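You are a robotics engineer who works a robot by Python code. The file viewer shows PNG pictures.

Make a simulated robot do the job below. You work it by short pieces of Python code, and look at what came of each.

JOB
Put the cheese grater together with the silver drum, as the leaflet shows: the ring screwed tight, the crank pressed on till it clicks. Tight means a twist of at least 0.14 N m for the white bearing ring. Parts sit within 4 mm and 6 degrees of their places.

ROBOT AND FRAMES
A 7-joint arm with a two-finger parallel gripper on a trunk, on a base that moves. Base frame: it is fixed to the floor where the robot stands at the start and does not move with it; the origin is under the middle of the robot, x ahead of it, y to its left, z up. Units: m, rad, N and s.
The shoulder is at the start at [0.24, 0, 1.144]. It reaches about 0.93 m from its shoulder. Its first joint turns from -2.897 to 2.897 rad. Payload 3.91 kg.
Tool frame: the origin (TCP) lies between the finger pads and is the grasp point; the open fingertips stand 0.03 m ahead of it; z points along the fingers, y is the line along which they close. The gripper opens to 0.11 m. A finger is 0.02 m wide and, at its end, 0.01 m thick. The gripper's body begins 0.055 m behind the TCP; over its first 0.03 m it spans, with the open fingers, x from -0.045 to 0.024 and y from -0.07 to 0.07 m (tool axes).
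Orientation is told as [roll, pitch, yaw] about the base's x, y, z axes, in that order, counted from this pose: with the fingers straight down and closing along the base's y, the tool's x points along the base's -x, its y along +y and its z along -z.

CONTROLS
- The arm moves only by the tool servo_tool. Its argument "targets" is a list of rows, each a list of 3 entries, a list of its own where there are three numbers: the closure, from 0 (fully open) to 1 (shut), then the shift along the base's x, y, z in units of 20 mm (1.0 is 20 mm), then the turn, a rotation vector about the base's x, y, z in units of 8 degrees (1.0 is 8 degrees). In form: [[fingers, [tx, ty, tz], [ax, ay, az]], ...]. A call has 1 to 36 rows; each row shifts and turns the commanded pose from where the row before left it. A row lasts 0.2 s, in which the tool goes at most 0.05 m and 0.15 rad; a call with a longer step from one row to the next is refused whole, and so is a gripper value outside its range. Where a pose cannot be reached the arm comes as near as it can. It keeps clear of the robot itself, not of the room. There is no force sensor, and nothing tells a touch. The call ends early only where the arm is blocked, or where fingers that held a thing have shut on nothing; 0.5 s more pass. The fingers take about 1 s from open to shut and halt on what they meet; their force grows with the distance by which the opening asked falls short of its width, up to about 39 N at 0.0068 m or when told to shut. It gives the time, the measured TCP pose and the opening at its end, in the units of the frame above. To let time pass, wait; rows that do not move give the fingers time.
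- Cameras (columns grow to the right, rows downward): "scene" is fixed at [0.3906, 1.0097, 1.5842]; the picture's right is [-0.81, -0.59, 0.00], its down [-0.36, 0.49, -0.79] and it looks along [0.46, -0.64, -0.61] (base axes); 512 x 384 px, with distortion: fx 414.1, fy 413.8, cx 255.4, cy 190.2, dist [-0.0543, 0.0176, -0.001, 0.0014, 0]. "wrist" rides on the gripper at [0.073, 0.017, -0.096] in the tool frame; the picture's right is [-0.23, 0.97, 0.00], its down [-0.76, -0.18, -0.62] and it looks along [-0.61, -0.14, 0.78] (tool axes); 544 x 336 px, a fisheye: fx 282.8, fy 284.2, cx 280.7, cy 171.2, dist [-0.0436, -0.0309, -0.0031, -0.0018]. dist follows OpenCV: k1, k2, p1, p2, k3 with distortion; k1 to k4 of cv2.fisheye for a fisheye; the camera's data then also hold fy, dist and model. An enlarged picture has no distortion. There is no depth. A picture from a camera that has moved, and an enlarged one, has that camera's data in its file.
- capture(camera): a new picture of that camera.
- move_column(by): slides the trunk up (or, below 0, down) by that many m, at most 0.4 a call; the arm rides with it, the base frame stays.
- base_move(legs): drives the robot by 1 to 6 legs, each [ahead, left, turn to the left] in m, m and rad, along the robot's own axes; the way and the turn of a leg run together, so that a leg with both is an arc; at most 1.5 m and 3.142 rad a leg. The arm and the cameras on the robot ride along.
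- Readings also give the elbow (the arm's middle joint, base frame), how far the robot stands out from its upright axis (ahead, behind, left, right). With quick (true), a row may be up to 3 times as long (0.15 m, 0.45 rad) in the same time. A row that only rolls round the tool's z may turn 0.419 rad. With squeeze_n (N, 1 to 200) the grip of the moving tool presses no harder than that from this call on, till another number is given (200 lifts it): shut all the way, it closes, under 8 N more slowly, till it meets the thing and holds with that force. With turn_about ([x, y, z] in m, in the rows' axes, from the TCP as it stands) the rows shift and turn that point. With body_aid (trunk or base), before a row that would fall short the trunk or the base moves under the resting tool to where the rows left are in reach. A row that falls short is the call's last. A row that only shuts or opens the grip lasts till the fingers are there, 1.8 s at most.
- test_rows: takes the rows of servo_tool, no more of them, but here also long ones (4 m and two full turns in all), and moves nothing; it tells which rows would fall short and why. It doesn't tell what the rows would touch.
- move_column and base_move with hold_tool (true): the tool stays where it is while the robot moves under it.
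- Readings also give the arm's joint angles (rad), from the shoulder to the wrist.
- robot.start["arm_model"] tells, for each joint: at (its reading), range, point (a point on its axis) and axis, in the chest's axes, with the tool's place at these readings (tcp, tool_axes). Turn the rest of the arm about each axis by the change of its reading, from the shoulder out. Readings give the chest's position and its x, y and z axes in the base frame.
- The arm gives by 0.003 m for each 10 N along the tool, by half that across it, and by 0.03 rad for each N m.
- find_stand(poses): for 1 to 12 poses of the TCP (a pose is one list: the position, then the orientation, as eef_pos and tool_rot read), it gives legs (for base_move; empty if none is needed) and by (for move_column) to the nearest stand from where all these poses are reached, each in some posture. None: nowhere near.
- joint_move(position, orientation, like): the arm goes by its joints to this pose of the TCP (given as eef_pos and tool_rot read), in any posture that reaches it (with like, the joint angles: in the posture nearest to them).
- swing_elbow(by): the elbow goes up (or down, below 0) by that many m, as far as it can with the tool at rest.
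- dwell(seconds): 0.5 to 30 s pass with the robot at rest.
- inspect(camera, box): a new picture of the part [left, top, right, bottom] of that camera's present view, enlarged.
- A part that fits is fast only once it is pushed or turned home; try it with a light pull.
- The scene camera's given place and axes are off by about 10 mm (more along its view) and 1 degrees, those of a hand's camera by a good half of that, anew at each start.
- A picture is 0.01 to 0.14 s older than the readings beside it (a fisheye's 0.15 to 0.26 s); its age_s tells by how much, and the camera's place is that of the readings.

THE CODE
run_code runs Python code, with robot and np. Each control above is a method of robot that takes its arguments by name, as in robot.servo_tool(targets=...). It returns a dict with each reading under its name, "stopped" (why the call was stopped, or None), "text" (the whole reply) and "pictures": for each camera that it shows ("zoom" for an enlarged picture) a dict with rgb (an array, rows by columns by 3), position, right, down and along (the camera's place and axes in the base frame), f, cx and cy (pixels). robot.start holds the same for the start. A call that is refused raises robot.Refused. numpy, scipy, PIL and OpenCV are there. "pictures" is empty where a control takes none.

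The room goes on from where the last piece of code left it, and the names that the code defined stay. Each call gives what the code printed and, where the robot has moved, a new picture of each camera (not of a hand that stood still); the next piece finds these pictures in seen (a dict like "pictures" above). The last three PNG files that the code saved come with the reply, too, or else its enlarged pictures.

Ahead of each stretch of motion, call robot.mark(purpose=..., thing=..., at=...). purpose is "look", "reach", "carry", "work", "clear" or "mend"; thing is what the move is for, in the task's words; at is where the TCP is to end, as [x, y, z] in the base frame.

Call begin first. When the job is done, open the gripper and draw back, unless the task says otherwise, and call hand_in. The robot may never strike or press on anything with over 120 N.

Request:
begin()

```text
The code runs in /workdir/runs/start0.
time_s: 0.0
eef_pos: [0.6456, -0.0942, 1.2209]
tool_rot: [0.0, 0.0, 0.001]
grip_width: 0.1101
joint angles: [1.189, 1.878, -1.047, 1.798, -1.117, 1.977, -2.354]
elbow: [0.3949, -0.3042, 1.2724]
trunk travel left (down, up): [-0.659, 0.023]
robot x, y, heading: [0.0012, 0.0015, -0.003]
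stands out: [0.697, 0.34, 0.34, 0.371]
chest position: [0.1393, 0.0004, 1.1447]
chest axes: [[1.0, 0.0, 0.0], [0.0, 1.0, 0.0], [0.0, 0.0, 1.0]]
at 0 s; pictures: scene, wrist
```

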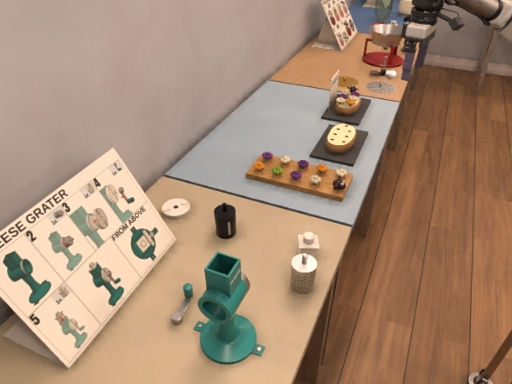

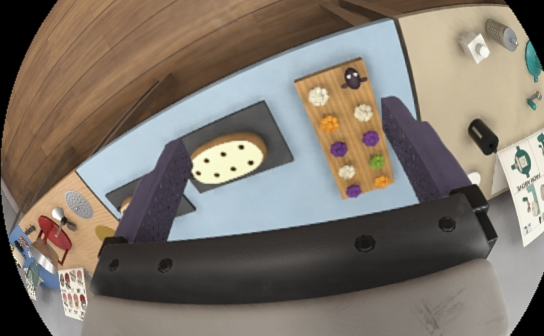

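```python
print(robot.start.keys())
print(robot.start['text'])
print(robot.start['arm_model'])
r=robot.inspect(camera='scene', box=[0,140,190,375])
r2=robot.inspect(camera='scene', box=[150,180,340,380])
for k,v in r2['pictures']['zoom'].items():
    print(k, v.shape if k=='rgb' else v)
for c in robot.start['pictures']:
  for k,v in robot.start['pictures'][c].items():
    print(c,k, v.shape if k=='rgb' else v)
```

```text
dict_keys(['stopped', 'text', 'time_s', 'eef_pos', 'tool_rot', 'grip_width', 'joint angles', 'elbow', 'trunk travel left (down, up)', 'robot x, y, heading', 'stands out', 'chest position', 'chest axes', 'pictures', 'arm_model'])
time_s: 0.0
eef_pos: [0.6456, -0.0942, 1.2209]
tool_rot: [0.0, 0.0, 0.001]
grip_width: 0.1101
joint angles: [1.189, 1.878, -1.047, 1.798, -1.117, 1.977, -2.354]
elbow: [0.3949, -0.3042, 1.2724]
trunk travel left (down, up): [-0.659, 0.023]
robot x, y, heading: [0.0012, 0.0015, -0.003]
stands out: [0.697, 0.34, 0.34, 0.371]
chest position: [0.1393, 0.0004, 1.1447]
chest axes: [[1.0, 0.0, 0.0], [0.0, 1.0, 0.0], [0.0, 0.0, 1.0]]
{'at': [1.18874, 1.87815, -1.04772, 1.79856, -1.11736, 1.97728, -2.35393], 'range': [[-2.86234, 2.86234], [-1.15192, 2.16421], [-2.56563, 2.56563], [0.03491, 2.56563], [-2.86234, 2.86234], [-2.00713, 2.00713], [-3.00197, 3.00197]], 'point': [[0.1, 0.0, 0.1], [0.1, 0.0, 0.0], [0.1384, -0.0955, 0.0327], [0.2543, -0.302, 0.1257], [0.3471, -0.2538, 0.1855], [0.5057, -0.0944, 0.2823], [0.5057, -0.0944, 0.2123]], 'axis': [[0.0, 0.0, -1.0], [-0.9279, -0.3729, 0.0], [0.3554, -0.8844, 0.3026], [-0.5613, 0.0569, 0.8256], [0.6479, 0.6509, 0.3956], [-0.7088, 0.7054, 0.0], [0.0001, 0.0001, -1.0]], 'slides': [False, False, False, False, False, False, False], 'tcp': [0.5057, -0.0944, 0.0773], 'tool_axes': [[-1.0, -0.0001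, -0.0001], [-0.0001, 1.0, 0.0001], [0.0001, 0.0001, -1.0]]}
position [0.3906 1.0097 1.5842]
right [-0.8105 -0.5857  0.    ]
down [-0.3564  0.4933 -0.7935]
along [ 0.4647 -0.6432 -0.6086]
f 782.2
cx 276.4
cy 19.2
age_s 0.102
rgb (384, 512, 3)
scene position [0.3906 1.0097 1.5842]
scene right [-0.8105 -0.5857  0.    ]
scene down [-0.3564  0.4933 -0.7935]
scene along [ 0.4647 -0.6432 -0.6086]
scene f 414.1
scene cx 255.4
scene cy 190.2
scene fy 413.8
scene dist [-0.0543  0.0176 -0.001   0.0014  0.    ]
scene model radial
scene age_s 0.102
scene rgb (384, 512, 3)
wrist position [ 0.5736 -0.079   1.3152]
wrist right [ 0.2272  0.9739 -0.0011]
wrist down [ 0.7612 -0.1769  0.624 ]
wrist along [ 0.6075 -0.1426 -0.7814]
wrist f 282.8
wrist cx 280.7
wrist cy 171.2
wrist fy 284.2
wrist dist [-0.0436 -0.0309 -0.0031 -0.0018]
wrist model fisheye
wrist age_s 0.232
wrist rgb (336, 544, 3)
at 0 s; pictures: 002_zoom.png, 003_zoom.png
```

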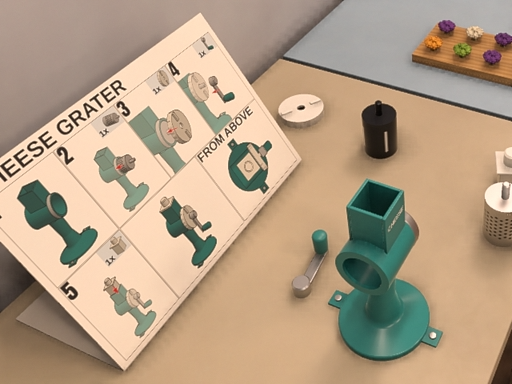

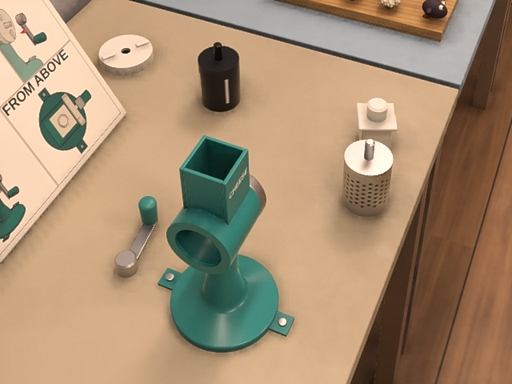

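```python
robot.inspect(camera='scene', box=[20,200,100,280])
robot.inspect(camera='scene', box=[60,170,150,255])
robot.inspect(camera='scene', box=[20,255,140,365])
```

```text
at 0 s; pictures: 004_zoom.png, 005_zoom.png, 006_zoom.png
```

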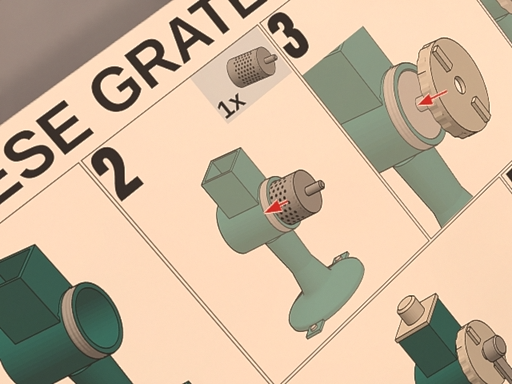

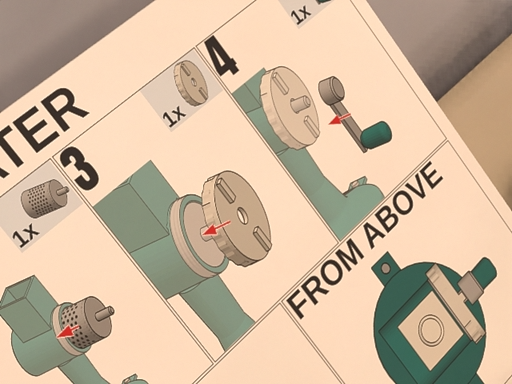

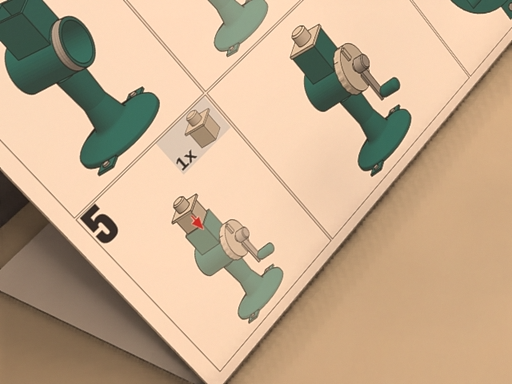

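```python
robot.inspect(camera='scene', box=[150,185,250,245])
robot.inspect(camera='scene', box=[265,225,345,300])
robot.inspect(camera='scene', box=[160,245,280,370])
```

```text
at 0 s; pictures: 007_zoom.png, 008_zoom.png, 009_zoom.png
```

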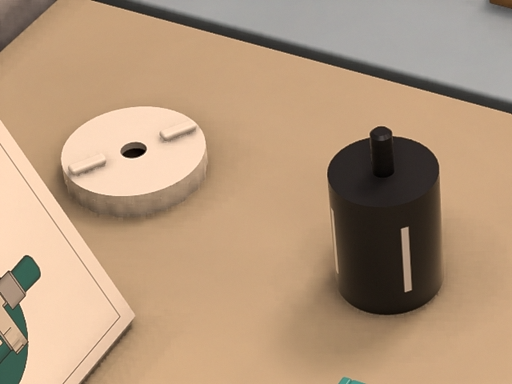

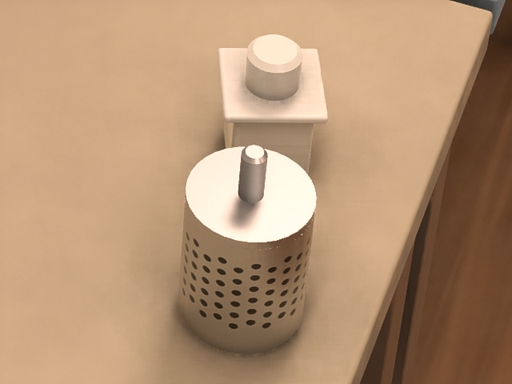

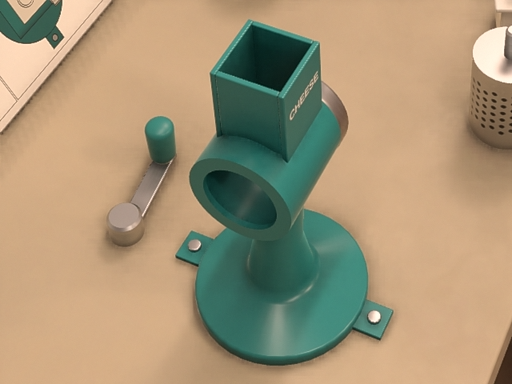

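```python
import cv2, numpy as np
from PIL import Image
from scipy.spatial.transform import Rotation as Rot
from scipy.optimize import least_squares
np.set_printoptions(precision=4, suppress=True, linewidth=150)
def camR(p):
    R=np.array([p['right'],p['down'],p['along']],float).T
    u,s,vt=np.linalg.svd(R); return u@vt
def camK(p): return np.array([[p['f'],0,p['cx']],[0,p.get('fy',p['f']),p['cy']],[0,0,1.]])
def undist(p,uv):
    uv=np.array(uv,float).reshape(-1,1,2)
    m=p.get('model')
    if m=='fisheye':
        K=camK(p); d=np.array(p['dist'],float)
        x=(uv[:,0,0]-K[0,2])/K[0,0]; y=(uv[:,0,1]-K[1,2])/K[1,1]
        td=np.hypot(x,y); t=td.copy()
        for i in range(30):
            f=t*(1+d[0]*t**2+d[1]*t**4+d[2]*t**6+d[3]*t**8)-td
            fp=1+3*d[0]*t**2+5*d[1]*t**4+7*d[2]*t**6+9*d[3]*t**8
            t=t-f/fp
        s=np.sin(t)/np.maximum(td,1e-9)
        return np.c_[x*s,y*s,np.cos(t)]
    elif m=='radial':
        n=cv2.undistortPoints(uv,camK(p),np.array(p['dist'],float)).reshape(-1,2)
    else:
        n=np.c_[(uv[:,0,0]-p['cx'])/p['f'],(uv[:,0,1]-p['cy'])/p.get('fy',p['f'])]
    v=np.c_[n,np.ones(len(n))]
    return v/np.linalg.norm(v,axis=1)[:,None]
def rays(p,uv): return undist(p,uv)@camR(p).T
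def proj(p,X):
    X=np.array(X,float).reshape(-1,3)
    c=(X-np.array(p['position']))@camR(p)
    m=p.get('model'); K=camK(p)
    if m=='fisheye':
        d=np.array(p['dist'],float)
        r=np.hypot(c[:,0],c[:,1]); t=np.arctan2(r,c[:,2])
        td=t*(1+d[0]*t**2+d[1]*t**4+d[2]*t**6+d[3]*t**8)
        s=td/np.maximum(r,1e-9)
        return np.c_[K[0,0]*c[:,0]*s+K[0,2],K[1,1]*c[:,1]*s+K[1,2]]
    elif m=='radial':
        return cv2.projectPoints(c,np.zeros(3),np.zeros(3),K,np.array(p['dist'],float))[0].reshape(-1,2)
    return np.c_[K[0,0]*c[:,0]/c[:,2]+K[0,2],K[1,1]*c[:,1]/c[:,2]+K[1,2]]
def onz(p,uv,z):
    d=rays(p,uv); o=np.array(p['position']); t=(z-o[2])/d[:,2]
    return o+d*t[:,None]
def tri(obs):
    A=np.zeros((3,3)); b=np.zeros(3)
    for p,uv in obs:
        d=rays(p,uv)[0]; M=np.eye(3)-np.outer(d,d); A+=M; b+=M@np.array(p['position'])
    X=np.linalg.solve(A,b)
    res=[np.linalg.norm(np.cross(X-np.array(p['position']),rays(p,uv)[0])) for p,uv in obs]
    return X,np.array(res)
S0=robot.start['pictures']['scene']; W0=robot.start['pictures']['wrist']
print('pusher knob',tri([(S0,(309,236)),(W0,(482,50))]))
print('penguin',tri([(S0,(339,183)),(W0,(352,77))]))
print('board corner',tri([(S0,(343,197)),(W0,(362,58))]))
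print('board corner2',tri([(S0,(352,175)),(W0,(294,80))]))
print('table corner',tri([(S0,(352,226)),(W0,(396,18))]))
z=robot.inspect(camera='wrist', box=[430,10,544,170])
```

```text
pusher knob (array([0.725 , 0.3095, 0.8492]), array([0.0031, 0.0031]))
penguin (array([0.7807, 0.014 , 0.8129]), array([0.0072, 0.0072]))
board corner (array([0.7505, 0.0433, 0.7913]), array([0.0058, 0.0058]))
board corner2 (array([ 0.7814, -0.0976,  0.7777]), array([0.0096, 0.0096]))
table corner (array([0.6758, 0.1316, 0.7768]), array([0.0056, 0.0056]))
at 0 s; pictures: 010_zoom.png
```

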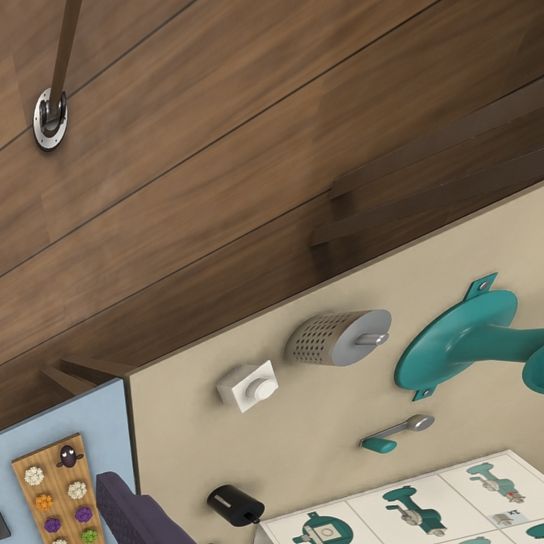

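```python
def insp(cam,box):
    r=robot.inspect(camera=cam, box=[int(b) for b in box]); p=r['pictures']['zoom']
    return p
def info(p): print({k:(v.shape if k=='rgb' else v) for k,v in p.items()})
Wz0=z['pictures']['zoom']; info(Wz0)
Wz1=insp('wrist',[455,15,525,70]); info(Wz1)
Wz2=insp('wrist',[490,30,544,120]); info(Wz2)
Sz=insp('scene',[150,180,340,380]); info(Sz)
```

```text
{'position': array([ 0.5736, -0.079 ,  1.3152]), 'right': array([ 0.2272,  0.9739, -0.0011]), 'down': array([ 0.7612, -0.1769,  0.624 ]), 'along': array([ 0.6075, -0.1426, -0.7814]), 'f': 254.2, 'cx': -1.3, 'cy': 545.0, 'age_s': 0.232, 'rgb': (544, 544, 3)}
{'position': array([ 0.5736, -0.079 ,  1.3152]), 'right': array([ 0.2272,  0.9739, -0.0011]), 'down': array([ 0.7612, -0.1769,  0.624 ]), 'along': array([ 0.6075, -0.1426, -0.7814]), 'f': 321.7, 'cx': -146.0, 'cy': 689.7, 'age_s': 0.232, 'rgb': (544, 544, 3)}
{'position': array([ 0.5736, -0.079 ,  1.3152]), 'right': array([ 0.2272,  0.9739, -0.0011]), 'down': array([ 0.7612, -0.1769,  0.624 ]), 'along': array([ 0.6075, -0.1426, -0.7814]), 'f': 285.7, 'cx': -68.9, 'cy': 612.5, 'age_s': 0.232, 'rgb': (544, 544, 3)}
{'position': array([0.3906, 1.0097, 1.5842]), 'right': array([-0.8105, -0.5857,  0.    ]), 'down': array([-0.3564,  0.4933, -0.7935]), 'along': array([ 0.4647, -0.6432, -0.6086]), 'f': 782.2, 'cx': 276.4, 'cy': 19.2, 'age_s': 0.102, 'rgb': (384, 512, 3)}
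at 0 s; pictures: 011_zoom.png, 012_zoom.png, 013_zoom.png
```

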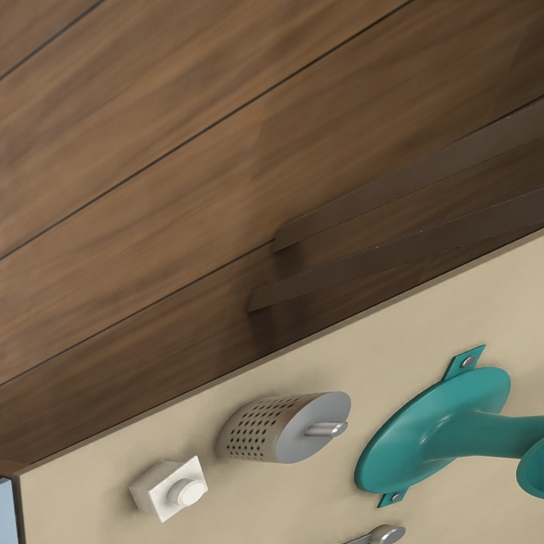

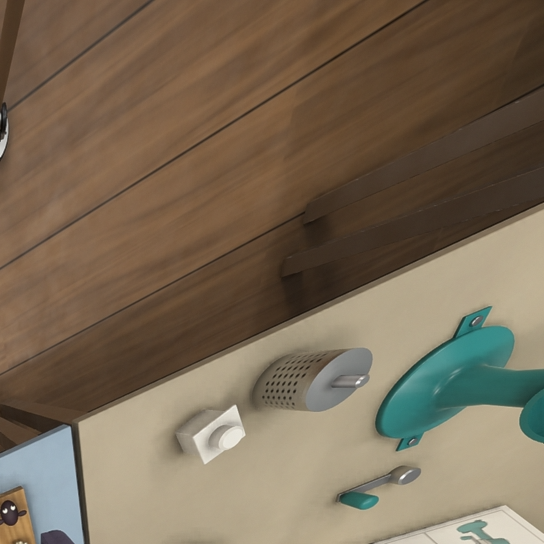

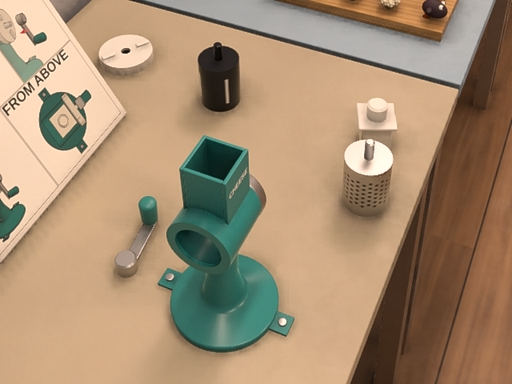

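```python
pts={
'screw near':[(Sz,(283,322)),(Wz1,(468,362))],
'screw far':[(Sz,(170,277)),(Wz1,(395,497))],
'drum pin top':[(Sz,(370,143)),(Wz1,(342,428))],
'pusher knob':[(Sz,(377.5,104)),(Wz1,(192,493))],
'crank hub':[(Sz,(126,259)),(Wz2,(409,475))],
'crank knob':[(Sz,(148,201)),(Wz2,(374,501))],
'table corner':[(Sz,(458,88)),(Wz2,(77,424))],
'black pin':[(Sz,(218,45)),(Wz0,(258,521))],
'leaflet corner':[(Sz,(126,116)),(Wz0,(258,521))],
}
for k,v in pts.items(): print(k,*tri(v))
zt=0.775
for n,uv,zz in [('ring',(125,51),zt+.02),('leaf corner',(126,116),zt),('hopper corners',[(205,136),(248,150),(227,183),(180,168)],1.0)]:
    print(n,onz(Sz,uv,zz))
print(onz(S0,[(68,368),(352,226),(295,383),(165,176)],zt))
```

```text
screw near [0.6688 0.6154 0.7947] [0.0023 0.0023]
screw far [0.8114 0.6437 0.7913] [0.0035 0.0035]
drum pin top [0.6842 0.4089 0.8896] [0.0008 0.0008]
pusher knob [0.7258 0.3121 0.8555] [0.0017 0.0017]
crank hub [0.8633 0.6612 0.8031] [0.0033 0.0033]
crank knob [0.8836 0.5977 0.83  ] [0.0027 0.0027]
table corner [0.6778 0.1345 0.7768] [0.0044 0.0044]
black pin [0.9622 0.3636 0.8836] [0.0037 0.0037]
leaflet corner [1.0558 0.4713 0.7779] [0.0058 0.0058]
ring [[1.1383 0.3819 0.795 ]]
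leaf corner [[1.0506 0.4722 0.775 ]]
hopper corners [[0.7807 0.5951 1.    ]
 [0.7331 0.5846 1.    ]
 [0.7233 0.6305 1.    ]
 [0.7727 0.6427 1.    ]]
[[0.9683 0.8785 0.775 ]
 [0.6823 0.129  0.775 ]
 [0.5703 0.6254 0.775 ]
 [1.3018 0.2694 0.775 ]]
at 0 s; pictures: none, as the robot has not moved
```

```python
print('tripod foot',onz(Wz0,(50,120),0.0),onz(S0,(480,381),0.0))
AM=robot.start['arm_model']
q0=np.array(AM['at']); QR=np.array(AM['range']); JP=np.array(AM['point']); JA=np.array(AM['axis']); JA/=np.linalg.norm(JA,axis=1)[:,None]
T0p=np.array(AM['tcp']); T0R=np.array(AM['tool_axes']).T
def fk(q,allp=False):
    R=np.eye(3); t=np.zeros(3); P=[]
    for i in range(7):
        P.append(R@JP[i]+t)
        Ri=Rot.from_rotvec(JA[i]*(q[i]-q0[i])).as_matrix()
        ti=JP[i]-Ri@JP[i]
        t=R@ti+t; R=R@Ri
    if allp: return R@T0p+t,R@T0R,np.array(P)
    return R@T0p+t,R@T0R
RD=np.diag([-1.,1,-1])
def rpy2R(r): return Rot.from_euler('xyz',r).as_matrix()@RD
def R2rpy(R): return Rot.from_matrix(R@RD.T).as_euler('xyz')
def Rz(a): return Rot.from_rotvec([0,0,a]).as_matrix()
def ik(p,R,qs,base=(0,0,0),cz=1.1447,w=0.003):
    B=Rz(base[2]); c=np.array([base[0],base[1],0])+B@np.array([0.139,0,cz])
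    pl=B.T@(np.array(p)-c); Rl=B.T@R
    def f(q):
        a,b=fk(q); return np.r_[a-pl,0.3*Rot.from_matrix(b@Rl.T).as_rotvec(),w*(q-qs)]
    s=least_squares(f,np.clip(qs,QR[:,0]+1e-3,QR[:,1]-1e-3),bounds=(QR[:,0],QR[:,1]))
    return s.x,np.linalg.norm(s.fun[:6])
th=np.radians(12)
un=np.array([np.cos(th),np.sin(th),0]); ax=np.array([-np.sin(th),np.cos(th),0]); up=np.array([0,0,1.])
def Rh(roll=0,ax=ax):
    x=up-ax*(up@ax); x/=np.linalg.norm(x); R=np.c_[x,np.cross(ax,x),ax]; return R@Rz(roll)
def Rv(yaw): return Rz(yaw)@RD
Hc=np.array([0.74,0.63,0.935])
def path(poses,q,base,cz=1.1447,n=8):
    out=[]
    for (n0,p0,R0),(n1,p1,R1) in zip(poses[:-1],poses[1:]):
        rv=Rot.from_matrix(R1@R0.T).as_rotvec(); em=0
        for s in np.linspace(0,1,n+1)[1:]:
            q,e=ik(np.array(p0)*(1-s)+np.array(p1)*s,Rot.from_rotvec(rv*s).as_matrix()@R0,q,base,cz); em=max(em,e)
        print('%-10s'%n1,np.round(q,2),round(em,4))
    return q
for base in [(0.24,0.1,th),(0.25,0.0,0.45)]:
    B=Rz(base[2]); st=('start',np.array([base[0],base[1],0])+B@np.array([0.6456,-0.0942,1.2209]),Rv(base[2]))
    print(base)
    y=th+np.pi/2
    for y in [th+np.pi/2, th, th-np.pi/2]:
        print('yaw',y)
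        Rg=Rv(y); Ri=Rot.from_rotvec(un*np.pi/2).as_matrix()@Rg
        print(Ri.T)
        path([st,('drum',(0.684,0.41,0.9),Rg),('insert',Hc-ax*0.08,Ri),('ring',(1.13,0.39,0.81),Rg),('insert',Hc-ax*0.08,Ri),('crank',(0.863,0.66,0.815),Rg)],q0,base)
```

```text
tripod foot [[0.1273 0.173  0.    ]] [[ 0.1438 -0.1738  0.    ]]
(0.24, 0.1, np.float64(0.20943951023931956))
yaw 1.7802358370342162
[[-0.      0.     -1.    ]
 [-0.9781 -0.2079  0.    ]
 [-0.2079  0.9781  0.    ]]
drum       [ 0.51  1.48 -1.66  2.37 -1.7   1.58 -2.85] 0.0
insert     [ 0.64  1.49 -2.12  2.04 -2.07 -0.44 -3.  ] 0.0002
ring       [ 0.4   1.89 -2.57  1.46 -2.86 -0.19 -2.12] 0.2056
insert     [ 0.76  1.25 -1.97  2.04 -2.83 -0.26 -2.37] 0.1493
crank      [-0.12  1.99 -2.57  1.67 -2.86 -0.12 -1.55] 0.1904
yaw 0.20943951023931956
[[-0.9781 -0.2079  0.    ]
 [ 0.     -0.      1.    ]
 [-0.2079  0.9781  0.    ]]
drum       [ 0.49  1.63 -1.72  2.37 -1.64  1.43 -1.26] 0.0
insert     [ 0.96  0.66 -1.7   2.04 -1.32  0.63 -2.62] 0.0
ring       [ 0.14  1.43 -1.74  0.57 -1.51  1.36 -2.71] 0.0001
insert     [ 0.96  0.65 -1.7   2.04 -1.32  0.63 -2.62] 0.0
crank      [-0.16  1.41 -1.67  1.08 -1.67  1.41 -1.88] 0.0
yaw -1.361356816555577
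[[-0.     -0.      1.    ]
 [ 0.9781  0.2079  0.    ]
 [-0.2079  0.9781  0.    ]]
drum       [ 0.45  1.85 -1.82  2.37 -1.55  1.2   0.31] 0.0
insert     [ 0.94  0.74 -1.74  2.04 -1.23  0.55 -1.1 ] 0.0001
ring       [ 0.14  1.46 -1.83  0.57 -1.41  1.33 -1.14] 0.0001
insert     [ 0.94  0.73 -1.73  2.04 -1.24  0.56 -1.09] 0.0
crank      [-0.17  1.47 -1.77  1.08 -1.57  1.34 -0.31] 0.0
(0.25, 0.0, 0.45)
yaw 1.7802358370342162
[[-0.      0.     -1.    ]
 [-0.9781 -0.2079  0.    ]
 [-0.2079  0.9781  0.    ]]
drum       [ 0.62  1.48 -1.64  2.24 -1.69  1.57 -2.86] 0.0
insert     [ 0.77  1.46 -2.06  1.94 -2.04 -0.41 -2.99] 0.0002
ring       [ 0.56  1.85 -2.57  1.37 -2.86 -0.23 -2.07] 0.2124
insert     [ 0.87  1.21 -1.9   1.94 -2.86 -0.23 -2.33] 0.155
crank      [ 0.06  1.92 -2.57  1.53 -2.86 -0.18 -1.52] 0.2016
yaw 0.20943951023931956
[[-0.9781 -0.2079  0.    ]
 [ 0.     -0.      1.    ]
 [-0.2079  0.9781  0.    ]]
drum       [ 0.61  1.61 -1.71  2.24 -1.62  1.44 -1.27] 0.0
insert     [ 0.99  0.66 -1.58  1.94 -1.34  0.58 -2.6 ] 0.0001
ring       [ 0.15  1.4  -1.68  0.2  -1.5   1.37 -2.84] 0.0099
insert     [ 0.99  0.64 -1.57  1.94 -1.36  0.6  -2.6 ] 0.0001
crank      [-0.11  1.39 -1.62  0.76 -1.66  1.41 -2.02] 0.0001
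yaw -1.361356816555577
[[-0.     -0.      1.    ]
 [ 0.9781  0.2079  0.    ]
 [-0.2079  0.9781  0.    ]]
drum       [ 0.57  1.82 -1.81  2.24 -1.52  1.23  0.3 ] 0.0
insert     [ 0.99  0.73 -1.62  1.94 -1.26  0.51 -1.07] 0.0001
ring       [ 0.14  1.41 -1.77  0.2  -1.41  1.36 -1.27] 0.0099
insert     [ 0.99  0.72 -1.61  1.94 -1.28  0.53 -1.06] 0.0001
crank      [-0.12  1.44 -1.72  0.76 -1.56  1.37 -0.44] 0.0001
at 0 s; pictures: none, as the robot has not moved
```

```python
for q4 in [0.04,0.3,0.5,0.7,2.2,2.4,2.56]:
    q=q0.copy(); q[3]=q4; _,_,P=fk(q,True); print(q4,np.linalg.norm(P[5]-P[1]))
def UA(u,a,z): return un*u+ax*a+up*z
Rg=Rv(th); Ri=Rot.from_rotvec(un*np.pi/2).as_matrix()@Rg
print(R2rpy(Ri))
poses=[[0.684,0.41,0.9,*R2rpy(Rg)],[*(Hc-ax*0.08),*R2rpy(Ri)],[*(Hc-ax*0.18),*R2rpy(Ri)],[1.13,0.39,0.81,*R2rpy(Rg)],[0.863,0.66,0.815,0,0,th-np.pi/2],[0.726,0.312,0.87,0,0,th],[0.74,0.63,1.12,0,0,th]]
poses=[[float(x) for x in p] for p in poses]
print(robot.find_stand(poses=poses)['text'])
print(robot.test_rows(targets=[[0,[2,10,-5],[0,0,0]]])['text'])
insp('scene',[380,0,512,100])
```

```text
0.04 0.721190373902398
0.3 0.7223886296002644
0.5 0.7150081749704722
0.7 0.7004835950177482
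2.2 0.3894719285851517
2.4 0.32667003532930633
2.56 0.27404718801336037
[1.5708 0.     0.2094]
legs: [[0.225, 0.225, 0.0]]
by: -0.1
every row is in reach
at 0 s; pictures: scene, wrist, 016_zoom.png
```

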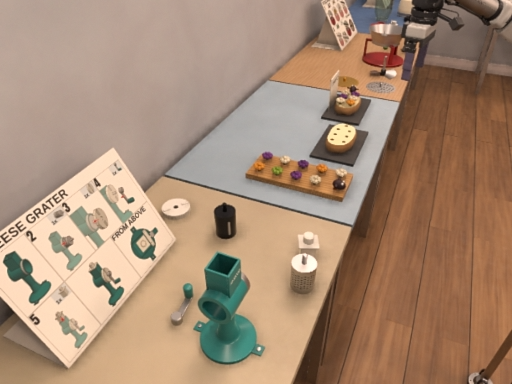

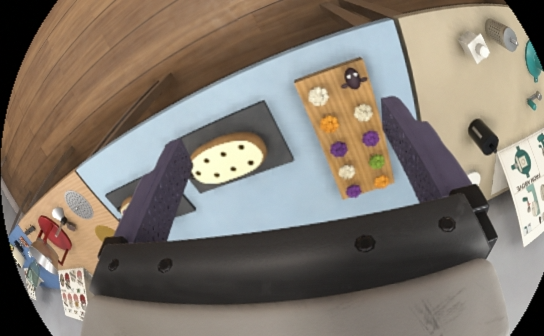

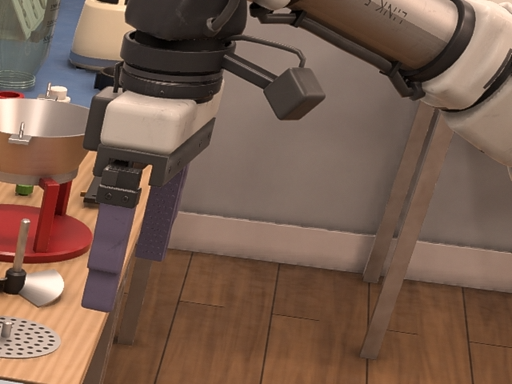

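```python
def path(poses,q,base,cz=1.1447,n=8):
    for (n0,p0,R0),(n1,p1,R1) in zip(poses[:-1],poses[1:]):
        rv=Rot.from_matrix(R1@R0.T).as_rotvec(); em=0
        for s in np.linspace(0,1,n+1)[1:]:
            q,e=ik(np.array(p0)*(1-s)+np.array(p1)*s,Rot.from_rotvec(rv*s).as_matrix()@R0,q,base,cz); em=max(em,e)
        print('%-10s'%n1,np.round(q,2),round(em,4),'elbow z',round(fk(q,True)[2][3][2]+cz,3))
    return q
for s in [0.2,0.29]:
    bA=(*UA(0.16,s,0)[:2],th); bB=(*UA(0.28,0.29,0)[:2],th)
    print(bA,bB)
    B=Rz(th); st=('start',np.array([bA[0],bA[1],0])+B@np.array([0.6456,-0.0942,1.2209]),Rv(th)); print(st[1])
    q=path([st,('drum',(0.684,0.41,0.9),Rg),('pre',Hc-ax*0.18,Ri),('insert',Hc-ax*0.08,Ri)],q0,bA)
    q=path([('insert',Hc-ax*0.08+un*.12,Ri),('ring',(1.13,0.39,0.81),Rg),('insert',Hc-ax*0.08,Ri),('crank',(0.863,0.66,0.815),Rv(th-np.pi/2)),('insert',Hc-ax*0.1,Rh()),('pusher',(0.726,0.312,0.87),Rg),('hop',(0.74,0.63,1.12),Rg)],q,bB)
```

```text
(np.float64(0.11492127795385704), np.float64(0.22889539067760267), np.float64(0.20943951023931956)) (np.float64(0.21358693786831542), np.float64(0.34187807764177625), np.float64(0.20943951023931956))
[0.766  0.271  1.2209]
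drum       [ 0.98  1.52 -1.67  2.29 -1.67  1.53 -1.83] 0.0 elbow z 1.124
pre        [ 1.23  0.69 -1.39  1.75 -0.95  1.27 -2.88] 0.0 elbow z 0.871
insert     [ 1.07  0.66 -1.42  1.8  -1.05  1.07 -2.83] 0.0 elbow z 0.863
ring       [ 0.6   1.4  -1.66  0.76 -1.62  1.39 -2.97] 0.0 elbow z 1.082
insert     [ 1.73  0.68 -1.81  2.13 -0.99  1.21 -2.84] 0.0 elbow z 0.86
crank      [ 0.55  1.02 -1.44  1.77 -2.09  1.78 -0.44] 0.0 elbow z 0.961
insert     [ 1.92  0.23 -1.67  2.11 -1.25  1.67 -1.07] 0.0001 elbow z 0.794
pusher     [ 1.81  1.09 -1.67  2.49 -1.95  1.89 -2.5 ] 0.0 elbow z 0.974
hop        [ 0.53  1.6  -1.07  2.1  -1.28  1.98 -1.5 ] 0.0 elbow z 1.171
(np.float64(0.0962092257802587), np.float64(0.31692867474364517), np.float64(0.20943951023931956)) (np.float64(0.21358693786831542), np.float64(0.34187807764177625), np.float64(0.20943951023931956))
[0.7473 0.359  1.2209]
drum       [ 1.24  1.48 -1.65  2.3  -1.69  1.57 -2.08] 0.0 elbow z 1.109
pre        [ 1.31  0.75 -1.34  1.63 -0.85  1.44 -2.94] 0.0 elbow z 0.888
insert     [ 1.22  0.69 -1.4   1.76 -0.95  1.25 -2.88] 0.0 elbow z 0.871
ring       [ 0.6   1.41 -1.67  0.76 -1.61  1.39 -2.97] 0.0 elbow z 1.083
insert     [ 1.72  0.69 -1.81  2.13 -0.99  1.2  -2.84] 0.0 elbow z 0.861
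crank      [ 0.55  1.03 -1.45  1.77 -2.08  1.78 -0.44] 0.0 elbow z 0.964
insert     [ 1.91  0.25 -1.68  2.11 -1.25  1.65 -1.08] 0.0001 elbow z 0.795
pusher     [ 1.81  1.09 -1.67  2.49 -1.95  1.89 -2.5 ] 0.0 elbow z 0.974
hop        [ 0.53  1.6  -1.07  2.1  -1.28  1.98 -1.5 ] 0.0 elbow z 1.171
at 0 s; pictures: none, as the robot has not moved
```

```python
LOG=[]   # wrist pictures with readings
def rd(r): return dict(p=np.array(r['eef_pos'],float),R=rpy2R(r['tool_rot']),w=r['grip_width'],q=np.array(r['joint angles']))
def leg_to(x,y,h,cur):
    dh=h-cur[2]; d=Rz(cur[2]).T@np.array([x-cur[0],y-cur[1],0])
    if abs(dh)<1e-6: return [float(d[0]),float(d[1]),0.]
    M=np.array([[np.sin(dh),-(1-np.cos(dh))],[1-np.cos(dh),np.sin(dh)]])/dh
    v=np.linalg.solve(M,d[:2]); return [float(v[0]),float(v[1]),float(dh)]
bA=UA(0.16,0.28,0)
robot.mark(purpose='reach',thing='silver drum',at=[0.684,0.41,0.9])
r=robot.base_move(legs=[leg_to(bA[0],bA[1],th,robot.start['robot x, y, heading'])])
print(r['text'])
```

```text
time_s: 2.7
eef_pos: [0.7484, 0.348, 1.2215]
tool_rot: [0.0, 0.001, 0.209]
grip_width: 0.1101
joint angles: [1.189, 1.878, -1.047, 1.798, -1.117, 1.977, -2.354]
elbow: [0.5478, 0.0911, 1.2706]
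trunk travel left (down, up): [-0.659, 0.023]
robot x, y, heading: [0.095, 0.3033, 0.211]
stands out: [0.698, 0.34, 0.34, 0.37]
chest position: [0.2353, 0.3359, 1.1435]
chest axes: [[0.9783, 0.2071, -0.0007], [-0.2071, 0.9783, -0.0008], [0.0005, 0.001, 1.0]]
at 3 s; pictures: scene, wrist
```

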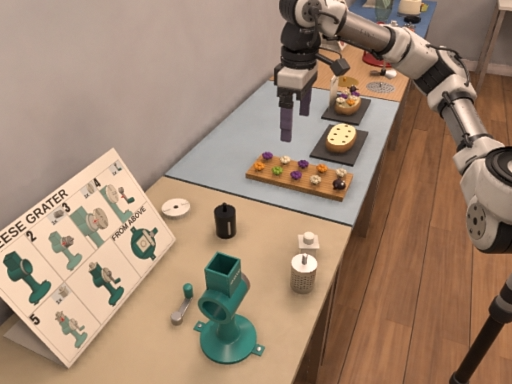

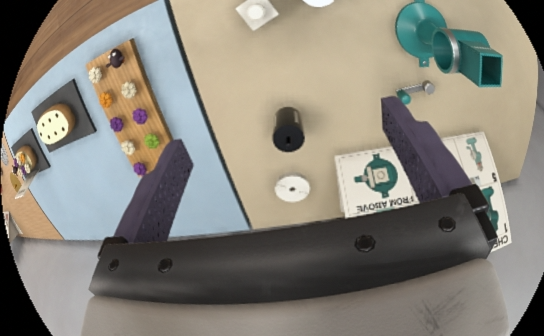

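```python
import pickle
ST={}  # stations
def station(name,r): ST[name]=dict(rd(r),pics={}); globals()['CUR']=name
def shot(key,box=None,cam='wrist'):
    if box is None: p=robot.capture(camera=cam)['pictures'][cam]
    else: p=insp(cam,box)
    p=dict(p); p['st']=CUR; p['cam']=cam; ST[CUR]['pics'][key]=p
    print(key,p['f'],p['cx'],p['cy'],p['rgb'].shape)
    return p
station('A',r)
info(shot('full'))
shot('house',[392,0,506,90]); shot('mid',[230,0,340,60]); shot('ring',[250,100,410,215])
```

```text
full 282.8 280.7 171.2 (336, 544, 3)
{'position': array([0.6745, 0.3502, 1.3171]), 'right': array([ 0.0222,  0.9998, -0.0009]), 'down': array([ 0.7824, -0.0168,  0.6225]), 'along': array([ 0.6224, -0.0145, -0.7826]), 'f': 282.8, 'cx': 280.7, 'cy': 171.2, 'fy': 284.2, 'dist': array([-0.0436, -0.0309, -0.0031, -0.0018]), 'model': 'fisheye', 'age_s': 0.221, 'rgb': (336, 544, 3), 'st': 'A', 'cam': 'wrist'}
house 297.3 -93.8 637.5 (544, 544, 3)
mid 1168.2 249.7 937.5 (544, 544, 3)
ring 871.2 97.2 320.3 (544, 544, 3)
at 3 s; pictures: 021_zoom.png, 022_zoom.png, 023_zoom.png
```

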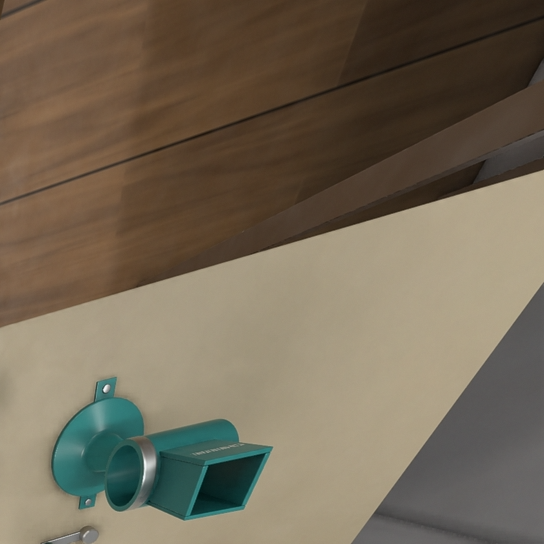

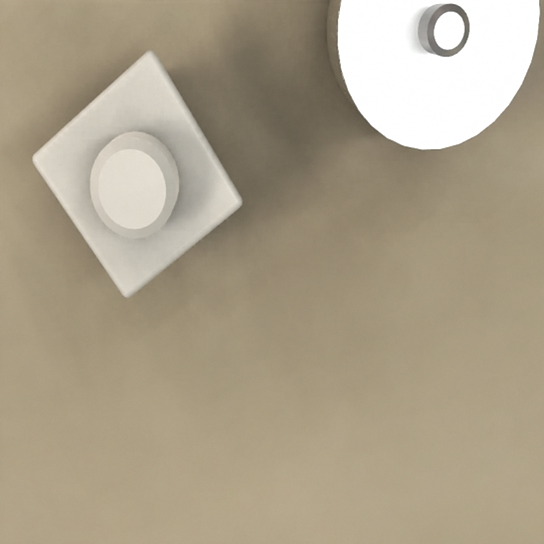

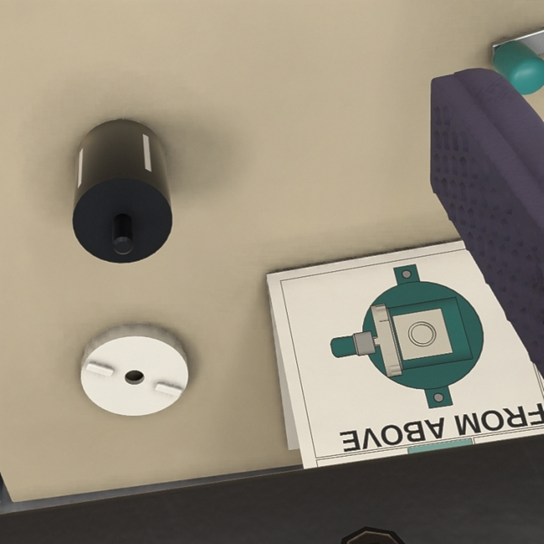

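```python
shot('above',[345,150,405,200]); shot('mouth',[432,36,462,66]); shot('hopper',[475,58,495,78])
```

```text
above 2029.4 -447.8 241.8 (544, 544, 3)
mouth 2029.4 -1291.3 1399.2 (544, 544, 3)
hopper 2029.4 -1816.1 1324.6 (544, 544, 3)
at 3 s; pictures: 024_zoom.png, 025_zoom.png, 026_zoom.png
```

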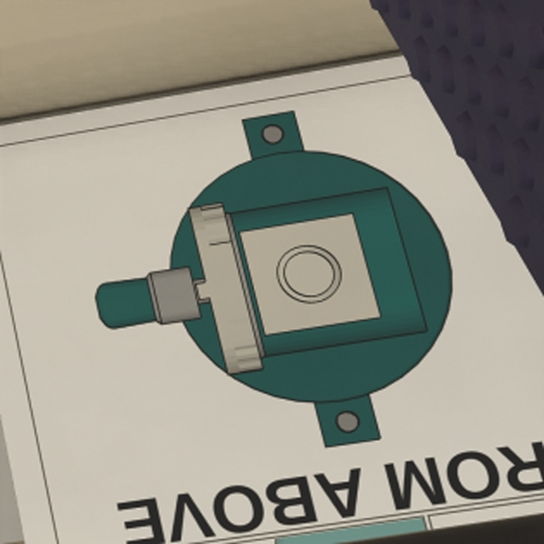

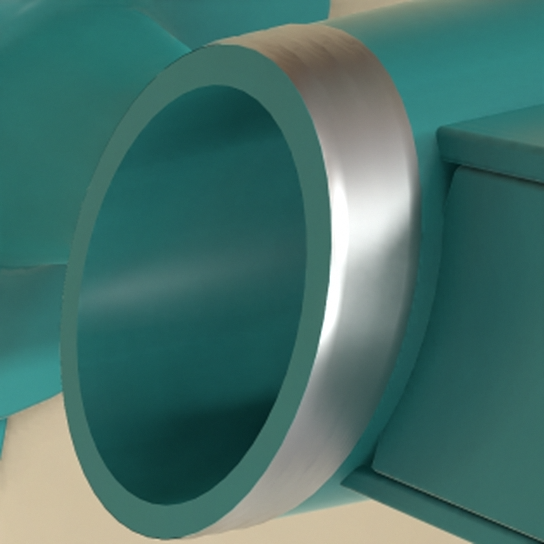

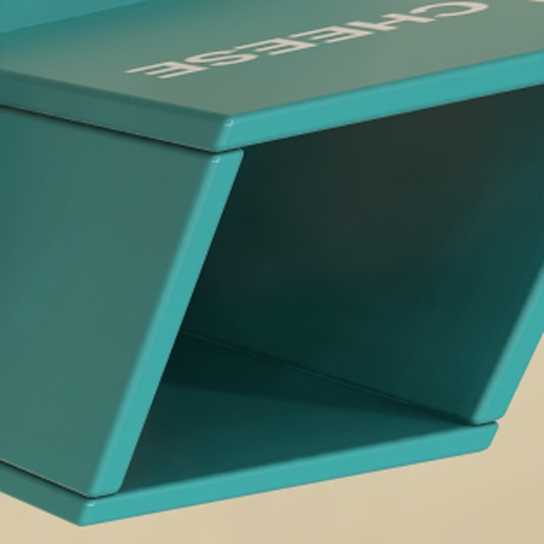

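```python
import time
def zoom_px(key,uv,f=2029,cam='wrist',full=None):
    full=full or ST[CUR]['pics']['full' if cam=='wrist' else 'sfull']
    H,W=full['rgb'].shape[:2]; u,v=uv
    u=min(max(u,5),W-5); v=min(max(v,5),H-5)
    best=None
    for h in range(4,200):
        b=[max(0,round(u-h)),max(0,round(v-h*(1 if cam=='wrist' else .75))),min(W,round(u+h)),min(H,round(v+h*(1 if cam=='wrist' else .75)))]
        c=undist(full,[(b[0],b[1]),(b[2],b[1]),(b[0],b[3]),(b[2],b[3])]); c=c[:,:2]/c[:,2:]
        ff=W/np.ptp(c,axis=0).max()
        if best is not None and ff<f: break
        best=b
    p=dict(insp(cam,best)); p['st']=CUR; p['cam']=cam; ST[CUR]['pics'][key]=p
    return p
def zoomat(key,X,f=2029,cam='wrist',margin=25):
    full=ST[CUR]['pics']['full' if cam=='wrist' else 'sfull']; H,W=full['rgb'].shape[:2]
    uv=proj(full,X)[0]; d=np.array(X)-full['position']; ang=np.arccos(d@full['along']/np.linalg.norm(d))
    if ang>1.2 or uv[0]<-margin or uv[1]<-margin or uv[0]>W+margin or uv[1]>H+margin: return None
    try: return zoom_px(key,uv,f,cam)
    except robot.Refused as e: print(key,'refused',e)
def virt(st,X,half,N=600,upv=(0,0,1),cam='wrist',only=None):
    pics=[p for k,p in ST[st]['pics'].items() if p['cam']==cam and (only is None or k in only)]
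    o=np.array(pics[0]['position']); z=np.array(X,float)-o; D=np.linalg.norm(z); z/=D
    x=np.cross(z,np.array(upv,float)); x/=np.linalg.norm(x); y=np.cross(z,x)
    f=N/2/(half/D)
    v=dict(position=o,right=x,down=y,along=z,f=f,cx=(N-1)/2,cy=(N-1)/2,st=st,cam=cam)
    uu,vv=np.meshgrid(np.arange(N),np.arange(N))
    dirs=np.c_[(uu.ravel()-v['cx'])/f,(vv.ravel()-v['cy'])/f,np.ones(N*N)]@np.c_[x,y,z].T
    out=np.zeros((N,N,3),np.uint8)
    for p in sorted(pics,key=lambda p:p['f']):
        m=proj(p,np.array(p['position'])+dirs).reshape(N,N,2).astype(np.float32); H,W=p['rgb'].shape[:2]
        ok=(m[...,0]>=1)&(m[...,0]<=W-2)&(m[...,1]>=1)&(m[...,1]<=H-2)&((dirs@p['along']).reshape(N,N)>0.2)
        if ok.any(): out[ok]=cv2.remap(p['rgb'],m[...,0],m[...,1],cv2.INTER_LINEAR)[ok]
    v['rgb']=out
    return v
def save(name,*ims):
    ims=[i['rgb'] if isinstance(i,dict) else i for i in ims]
    h=max(i.shape[0] for i in ims); ims=[np.pad(i,((0,h-i.shape[0]),(0,0),(0,0))) for i in ims]
    Image.fromarray(np.hstack(ims)).save(name+'.png')
TG=dict(screwN=((0.669,0.615,0.79),2029),screwF=((0.811,0.644,0.79),2029),pin=((0.684,0.409,0.87),1200),pusher=((0.726,0.312,0.84),1500),
 hub=((0.863,0.661,0.80),1500),knob=((0.884,0.598,0.81),1500),ringz=((1.135,0.385,0.795),2029),black=((0.962,0.364,0.86),2029),
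 mouth2=((0.75,0.585,0.935),1000),hop2=((0.74,0.63,1.02),800),leaf1=((1.09,0.53,0.85),1200),leaf2=((1.05,0.68,0.85),1000),leaf3=((1.02,0.8,0.85),800),board=((0.8,-0.01,0.8),700),corner=((0.678,0.134,0.78),1500))
def tiles(keys=None):
    for k,(X,f) in TG.items():
        if keys is None or k in keys: zoomat(k,X,f)
t=time.time(); tiles()
zoom_px('fL',(178,155)); zoom_px('fR',(391,110)); print(time.time()-t)
save('a1',virt('A',(0.75,0.61,0.95),0.09,N=700),virt('A',(0.873,0.63,0.80),0.06,N=700))
save('a2',ST['A']['pics']['fL'],ST['A']['pics']['fR'])
```

```text
12.049942255020142
at 3 s; pictures: a1.png, a2.png
```

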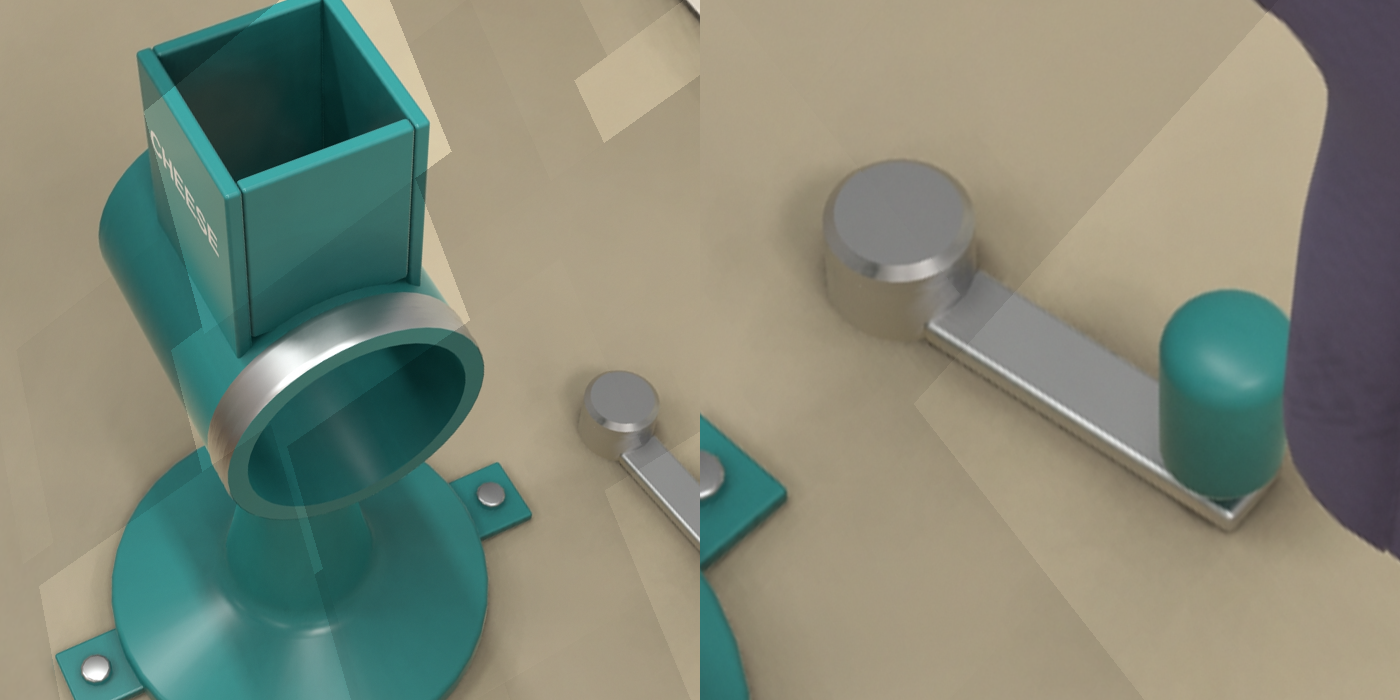

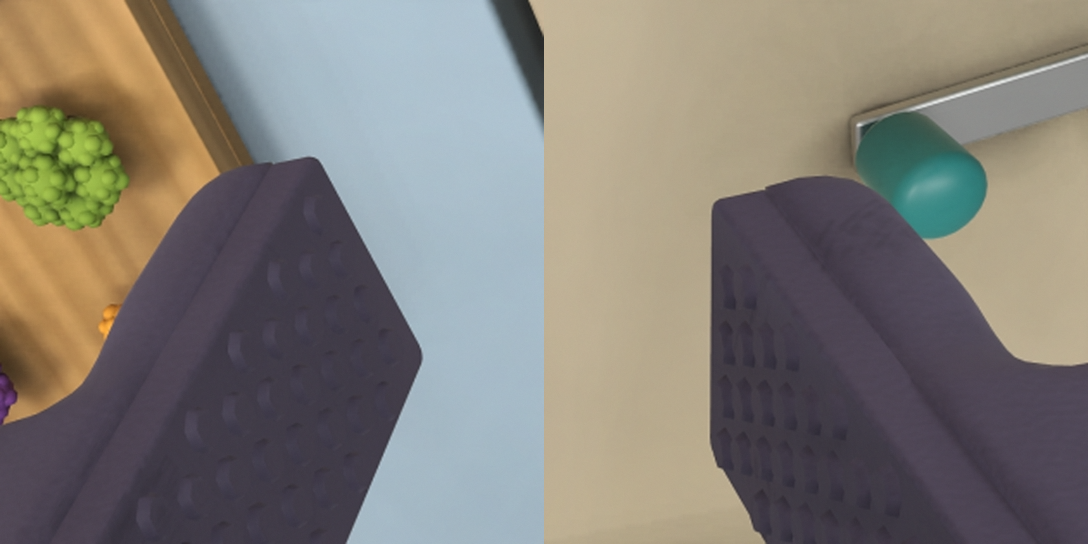

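```python
CMD=dict(p=ST['A']['p'].copy(),R=ST['A']['R'].copy(),g=0.0)
def w2g(w): return float(np.clip(1-w/0.11,0,1))
def mkrows(fn,v=0.04,wr=0.13,ease=True,nmin=2):
    # fn(s)->(p,R,g), s in 0..1 ; resampled with eased speed
    ss=np.linspace(0,1,201); P=[fn(s) for s in ss]
    c=[0]
    for a,b in zip(P[:-1],P[1:]):
        c.append(c[-1]+max(np.linalg.norm(b[0]-a[0])/v,np.linalg.norm(Rot.from_matrix(b[1]@a[1].T).as_rotvec())/wr,1e-6))
    c=np.array(c); L=c[-1]
    n=max(nmin,int(np.ceil(L+(1.0 if ease else 0))))
    wt=np.ones(n)
    if ease and n>2: wt[0]=wt[-1]=0.5
    cs=np.cumsum(wt)/wt.sum()*L
    return [fn(float(np.interp(x,c,ss))) for x in cs]
def torows(seq,start=None):
    p,R=(CMD['p'],CMD['R']) if start is None else start; rows=[]
    for p1,R1,g in seq:
        rows.append([float(np.clip(g,0,1)),[float(x) for x in (p1-p)/0.02],[float(x) for x in Rot.from_matrix(R1@R.T).as_rotvec()/np.radians(8)]]); p,R=p1,R1
    return rows
def line(p1,R1=None,g1=None,frm=None,ctrl=None,rs=(0,1),gs=(0,1),**kw):
    p0,R0,g0=frm if frm is not None else (CMD['p'],CMD['R'],CMD['g'])
    p1=np.array(p1,float); R1=R0 if R1 is None else R1; g1=g0 if g1 is None else g1
    rv=Rot.from_matrix(R1@R0.T).as_rotvec(); C=[p0]+[np.array(c,float) for c in (ctrl or [])]+[p1]
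    def fn(s):
        Q=list(C)
        while len(Q)>1: Q=[a*(1-s)+b*s for a,b in zip(Q[:-1],Q[1:])]
        t=np.clip((s-rs[0])/(rs[1]-rs[0]),0,1); tg=np.clip((s-gs[0])/(gs[1]-gs[0]),0,1)
        return Q[0],Rot.from_rotvec(rv*t).as_matrix()@R0,g0+(g1-g0)*tg
    return mkrows(fn,**kw)
def run(seq,test=True,**kw):
    global last
    rows=torows(seq); assert len(rows)<=36,len(rows)
    if test:
        t=robot.test_rows(targets=rows)['text']
        if 'every row is in reach' not in t: print('NOT RUN:',t); return None
    r=robot.servo_tool(targets=rows,**kw); last=r
    CMD.update(p=seq[-1][0].copy(),R=seq[-1][1].copy(),g=seq[-1][2]); m=rd(r)
    print('rows',len(rows),'t',r['time_s'],'stopped',r['stopped'],'| p',m['p'],'rpy',r['tool_rot'],'w',m['w'])
    print('   err mm',np.round((m['p']-CMD['p'])*1e3,1),'rot',np.round(Rot.from_matrix(m['R']@CMD['R'].T).as_rotvec(),4),'q',m['q'],'elbow',r['elbow'],'chest',r['chest position'])
    if r['stopped']: print(r['text'])
    return r
r=run(line((0.70,0.39,1.09),Rv(th-0.15),w2g(0.07)))
station('B',r); shot('full'); tiles()
def fingers():
    s=ST[CUR]
    for k,sg in [('fL',-1),('fR',1)]: zoomat(k,s['p']+s['R']@np.array([0,sg*s['w']/2,0.026]))
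fingers()
save('b1',virt('B',(0.75,0.61,0.95),0.09,N=700),virt('B',(0.684,0.41,0.86),0.06,N=700))
```

```text
rows 5 t 4.4 stopped None | p [0.7    0.39   1.0888] rpy [-0.003, 0.003, 0.063] w 0.0705
   err mm [ 0.   0.  -1.2] rot [-0.0032  0.0028  0.0036] q [ 1.25   1.812 -1.258  2.168 -1.192  1.686 -2.018] elbow [0.5355, 0.0737, 1.239] chest [0.2341, 0.336, 1.1439]
full 282.8 280.7 171.2 (336, 544, 3)
at 4 s; pictures: scene, wrist, b1.png
```

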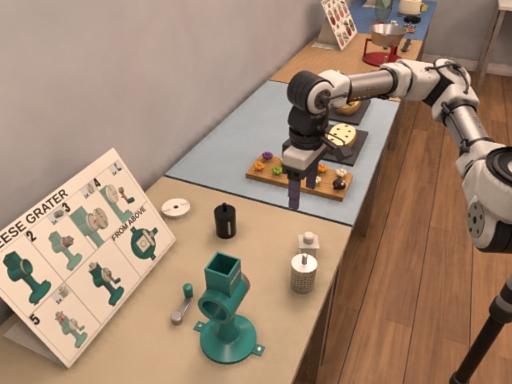

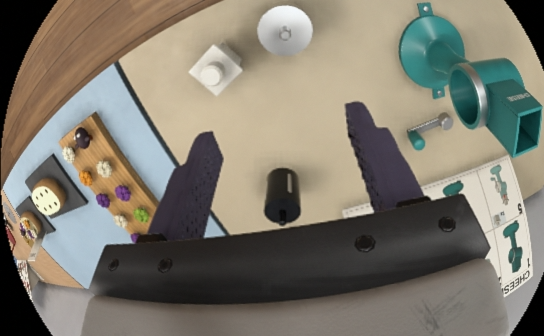

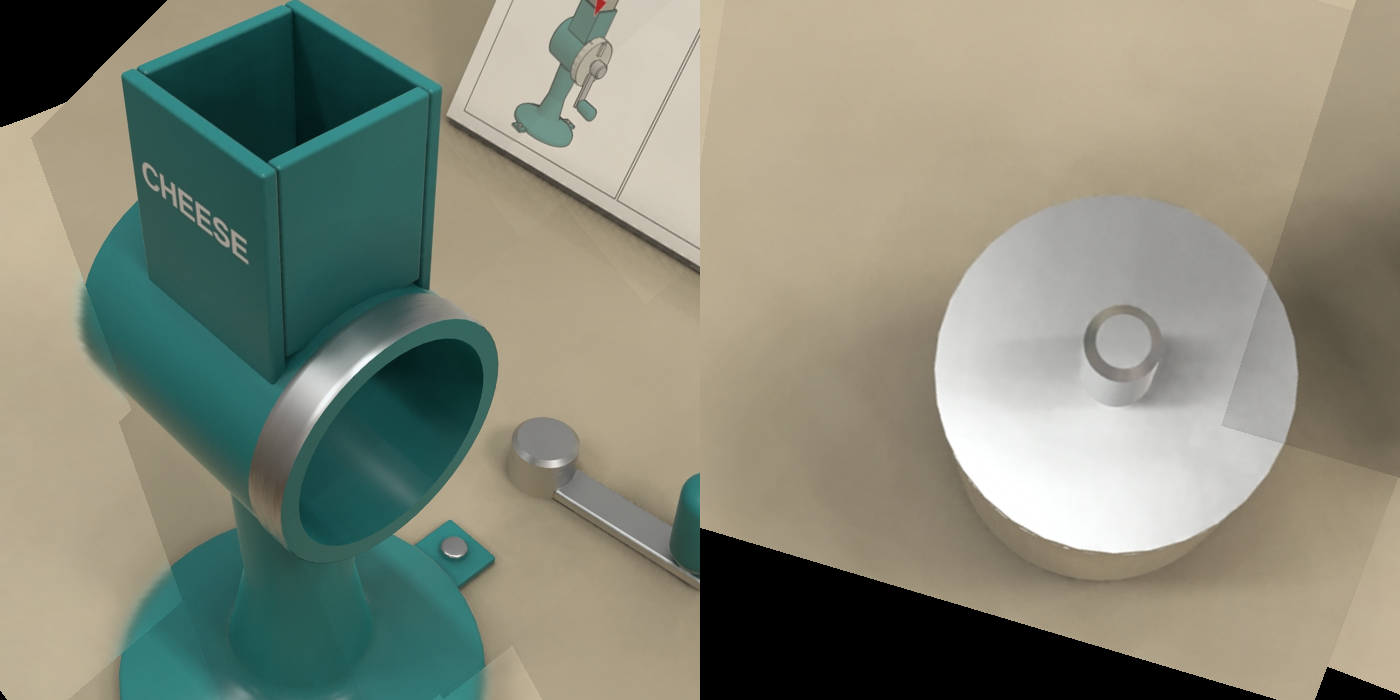

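```python
vB=virt('B',(0.684,0.41,0.86),0.06,N=700)
X,res=tri([(vB,(423,343)),(ST['A']['pics']['mid'],(449,30)),(Wz1,(342,428))]); print(X,res)
for i,P in enumerate([(0.72,0.58,0.935),(0.78,0.59,0.935),(0.75,0.585,0.905),(0.75,0.585,0.965),(0.72,0.6,1.02),(0.77,0.61,1.02),(0.71,0.65,1.02),(0.70,0.67,0.93)]): zoomat('m%d'%i,P,1200)
TG['pin']=((X[0],X[1],0.87),1200)
r=run(line((X[0],X[1],0.95),Rv(th-0.3),w2g(0.04)))
station('C',r); shot('full'); tiles(); fingers()
for i,P in enumerate([(0.72,0.58,0.935),(0.78,0.59,0.935),(0.75,0.585,0.905),(0.75,0.585,0.965),(0.72,0.6,1.02),(0.77,0.61,1.02),(0.71,0.65,1.02),(0.70,0.67,0.93)]): zoomat('m%d'%i,P,900)
save('c1',virt('C',(0.75,0.61,0.95),0.09,N=700),virt('C',(0.684,0.41,0.86),0.06,N=700))
```

```text
[0.6807 0.4019 0.8964] [0.0038 0.0044 0.0013]
rows 5 t 5.9 stopped None | p [0.6793 0.4019 0.9496] rpy [0.001, 0.003, -0.092] w 0.04
   err mm [-1.4 -0.  -0.4] rot [ 0.0013  0.0029 -0.0014] q [ 1.237  1.677 -1.583  2.321 -1.499  1.491 -1.763] elbow [0.5467, 0.0666, 1.1813] chest [0.2341, 0.336, 1.1439]
full 282.8 280.7 171.2 (336, 544, 3)
at 6 s; pictures: scene, wrist, c1.png
```

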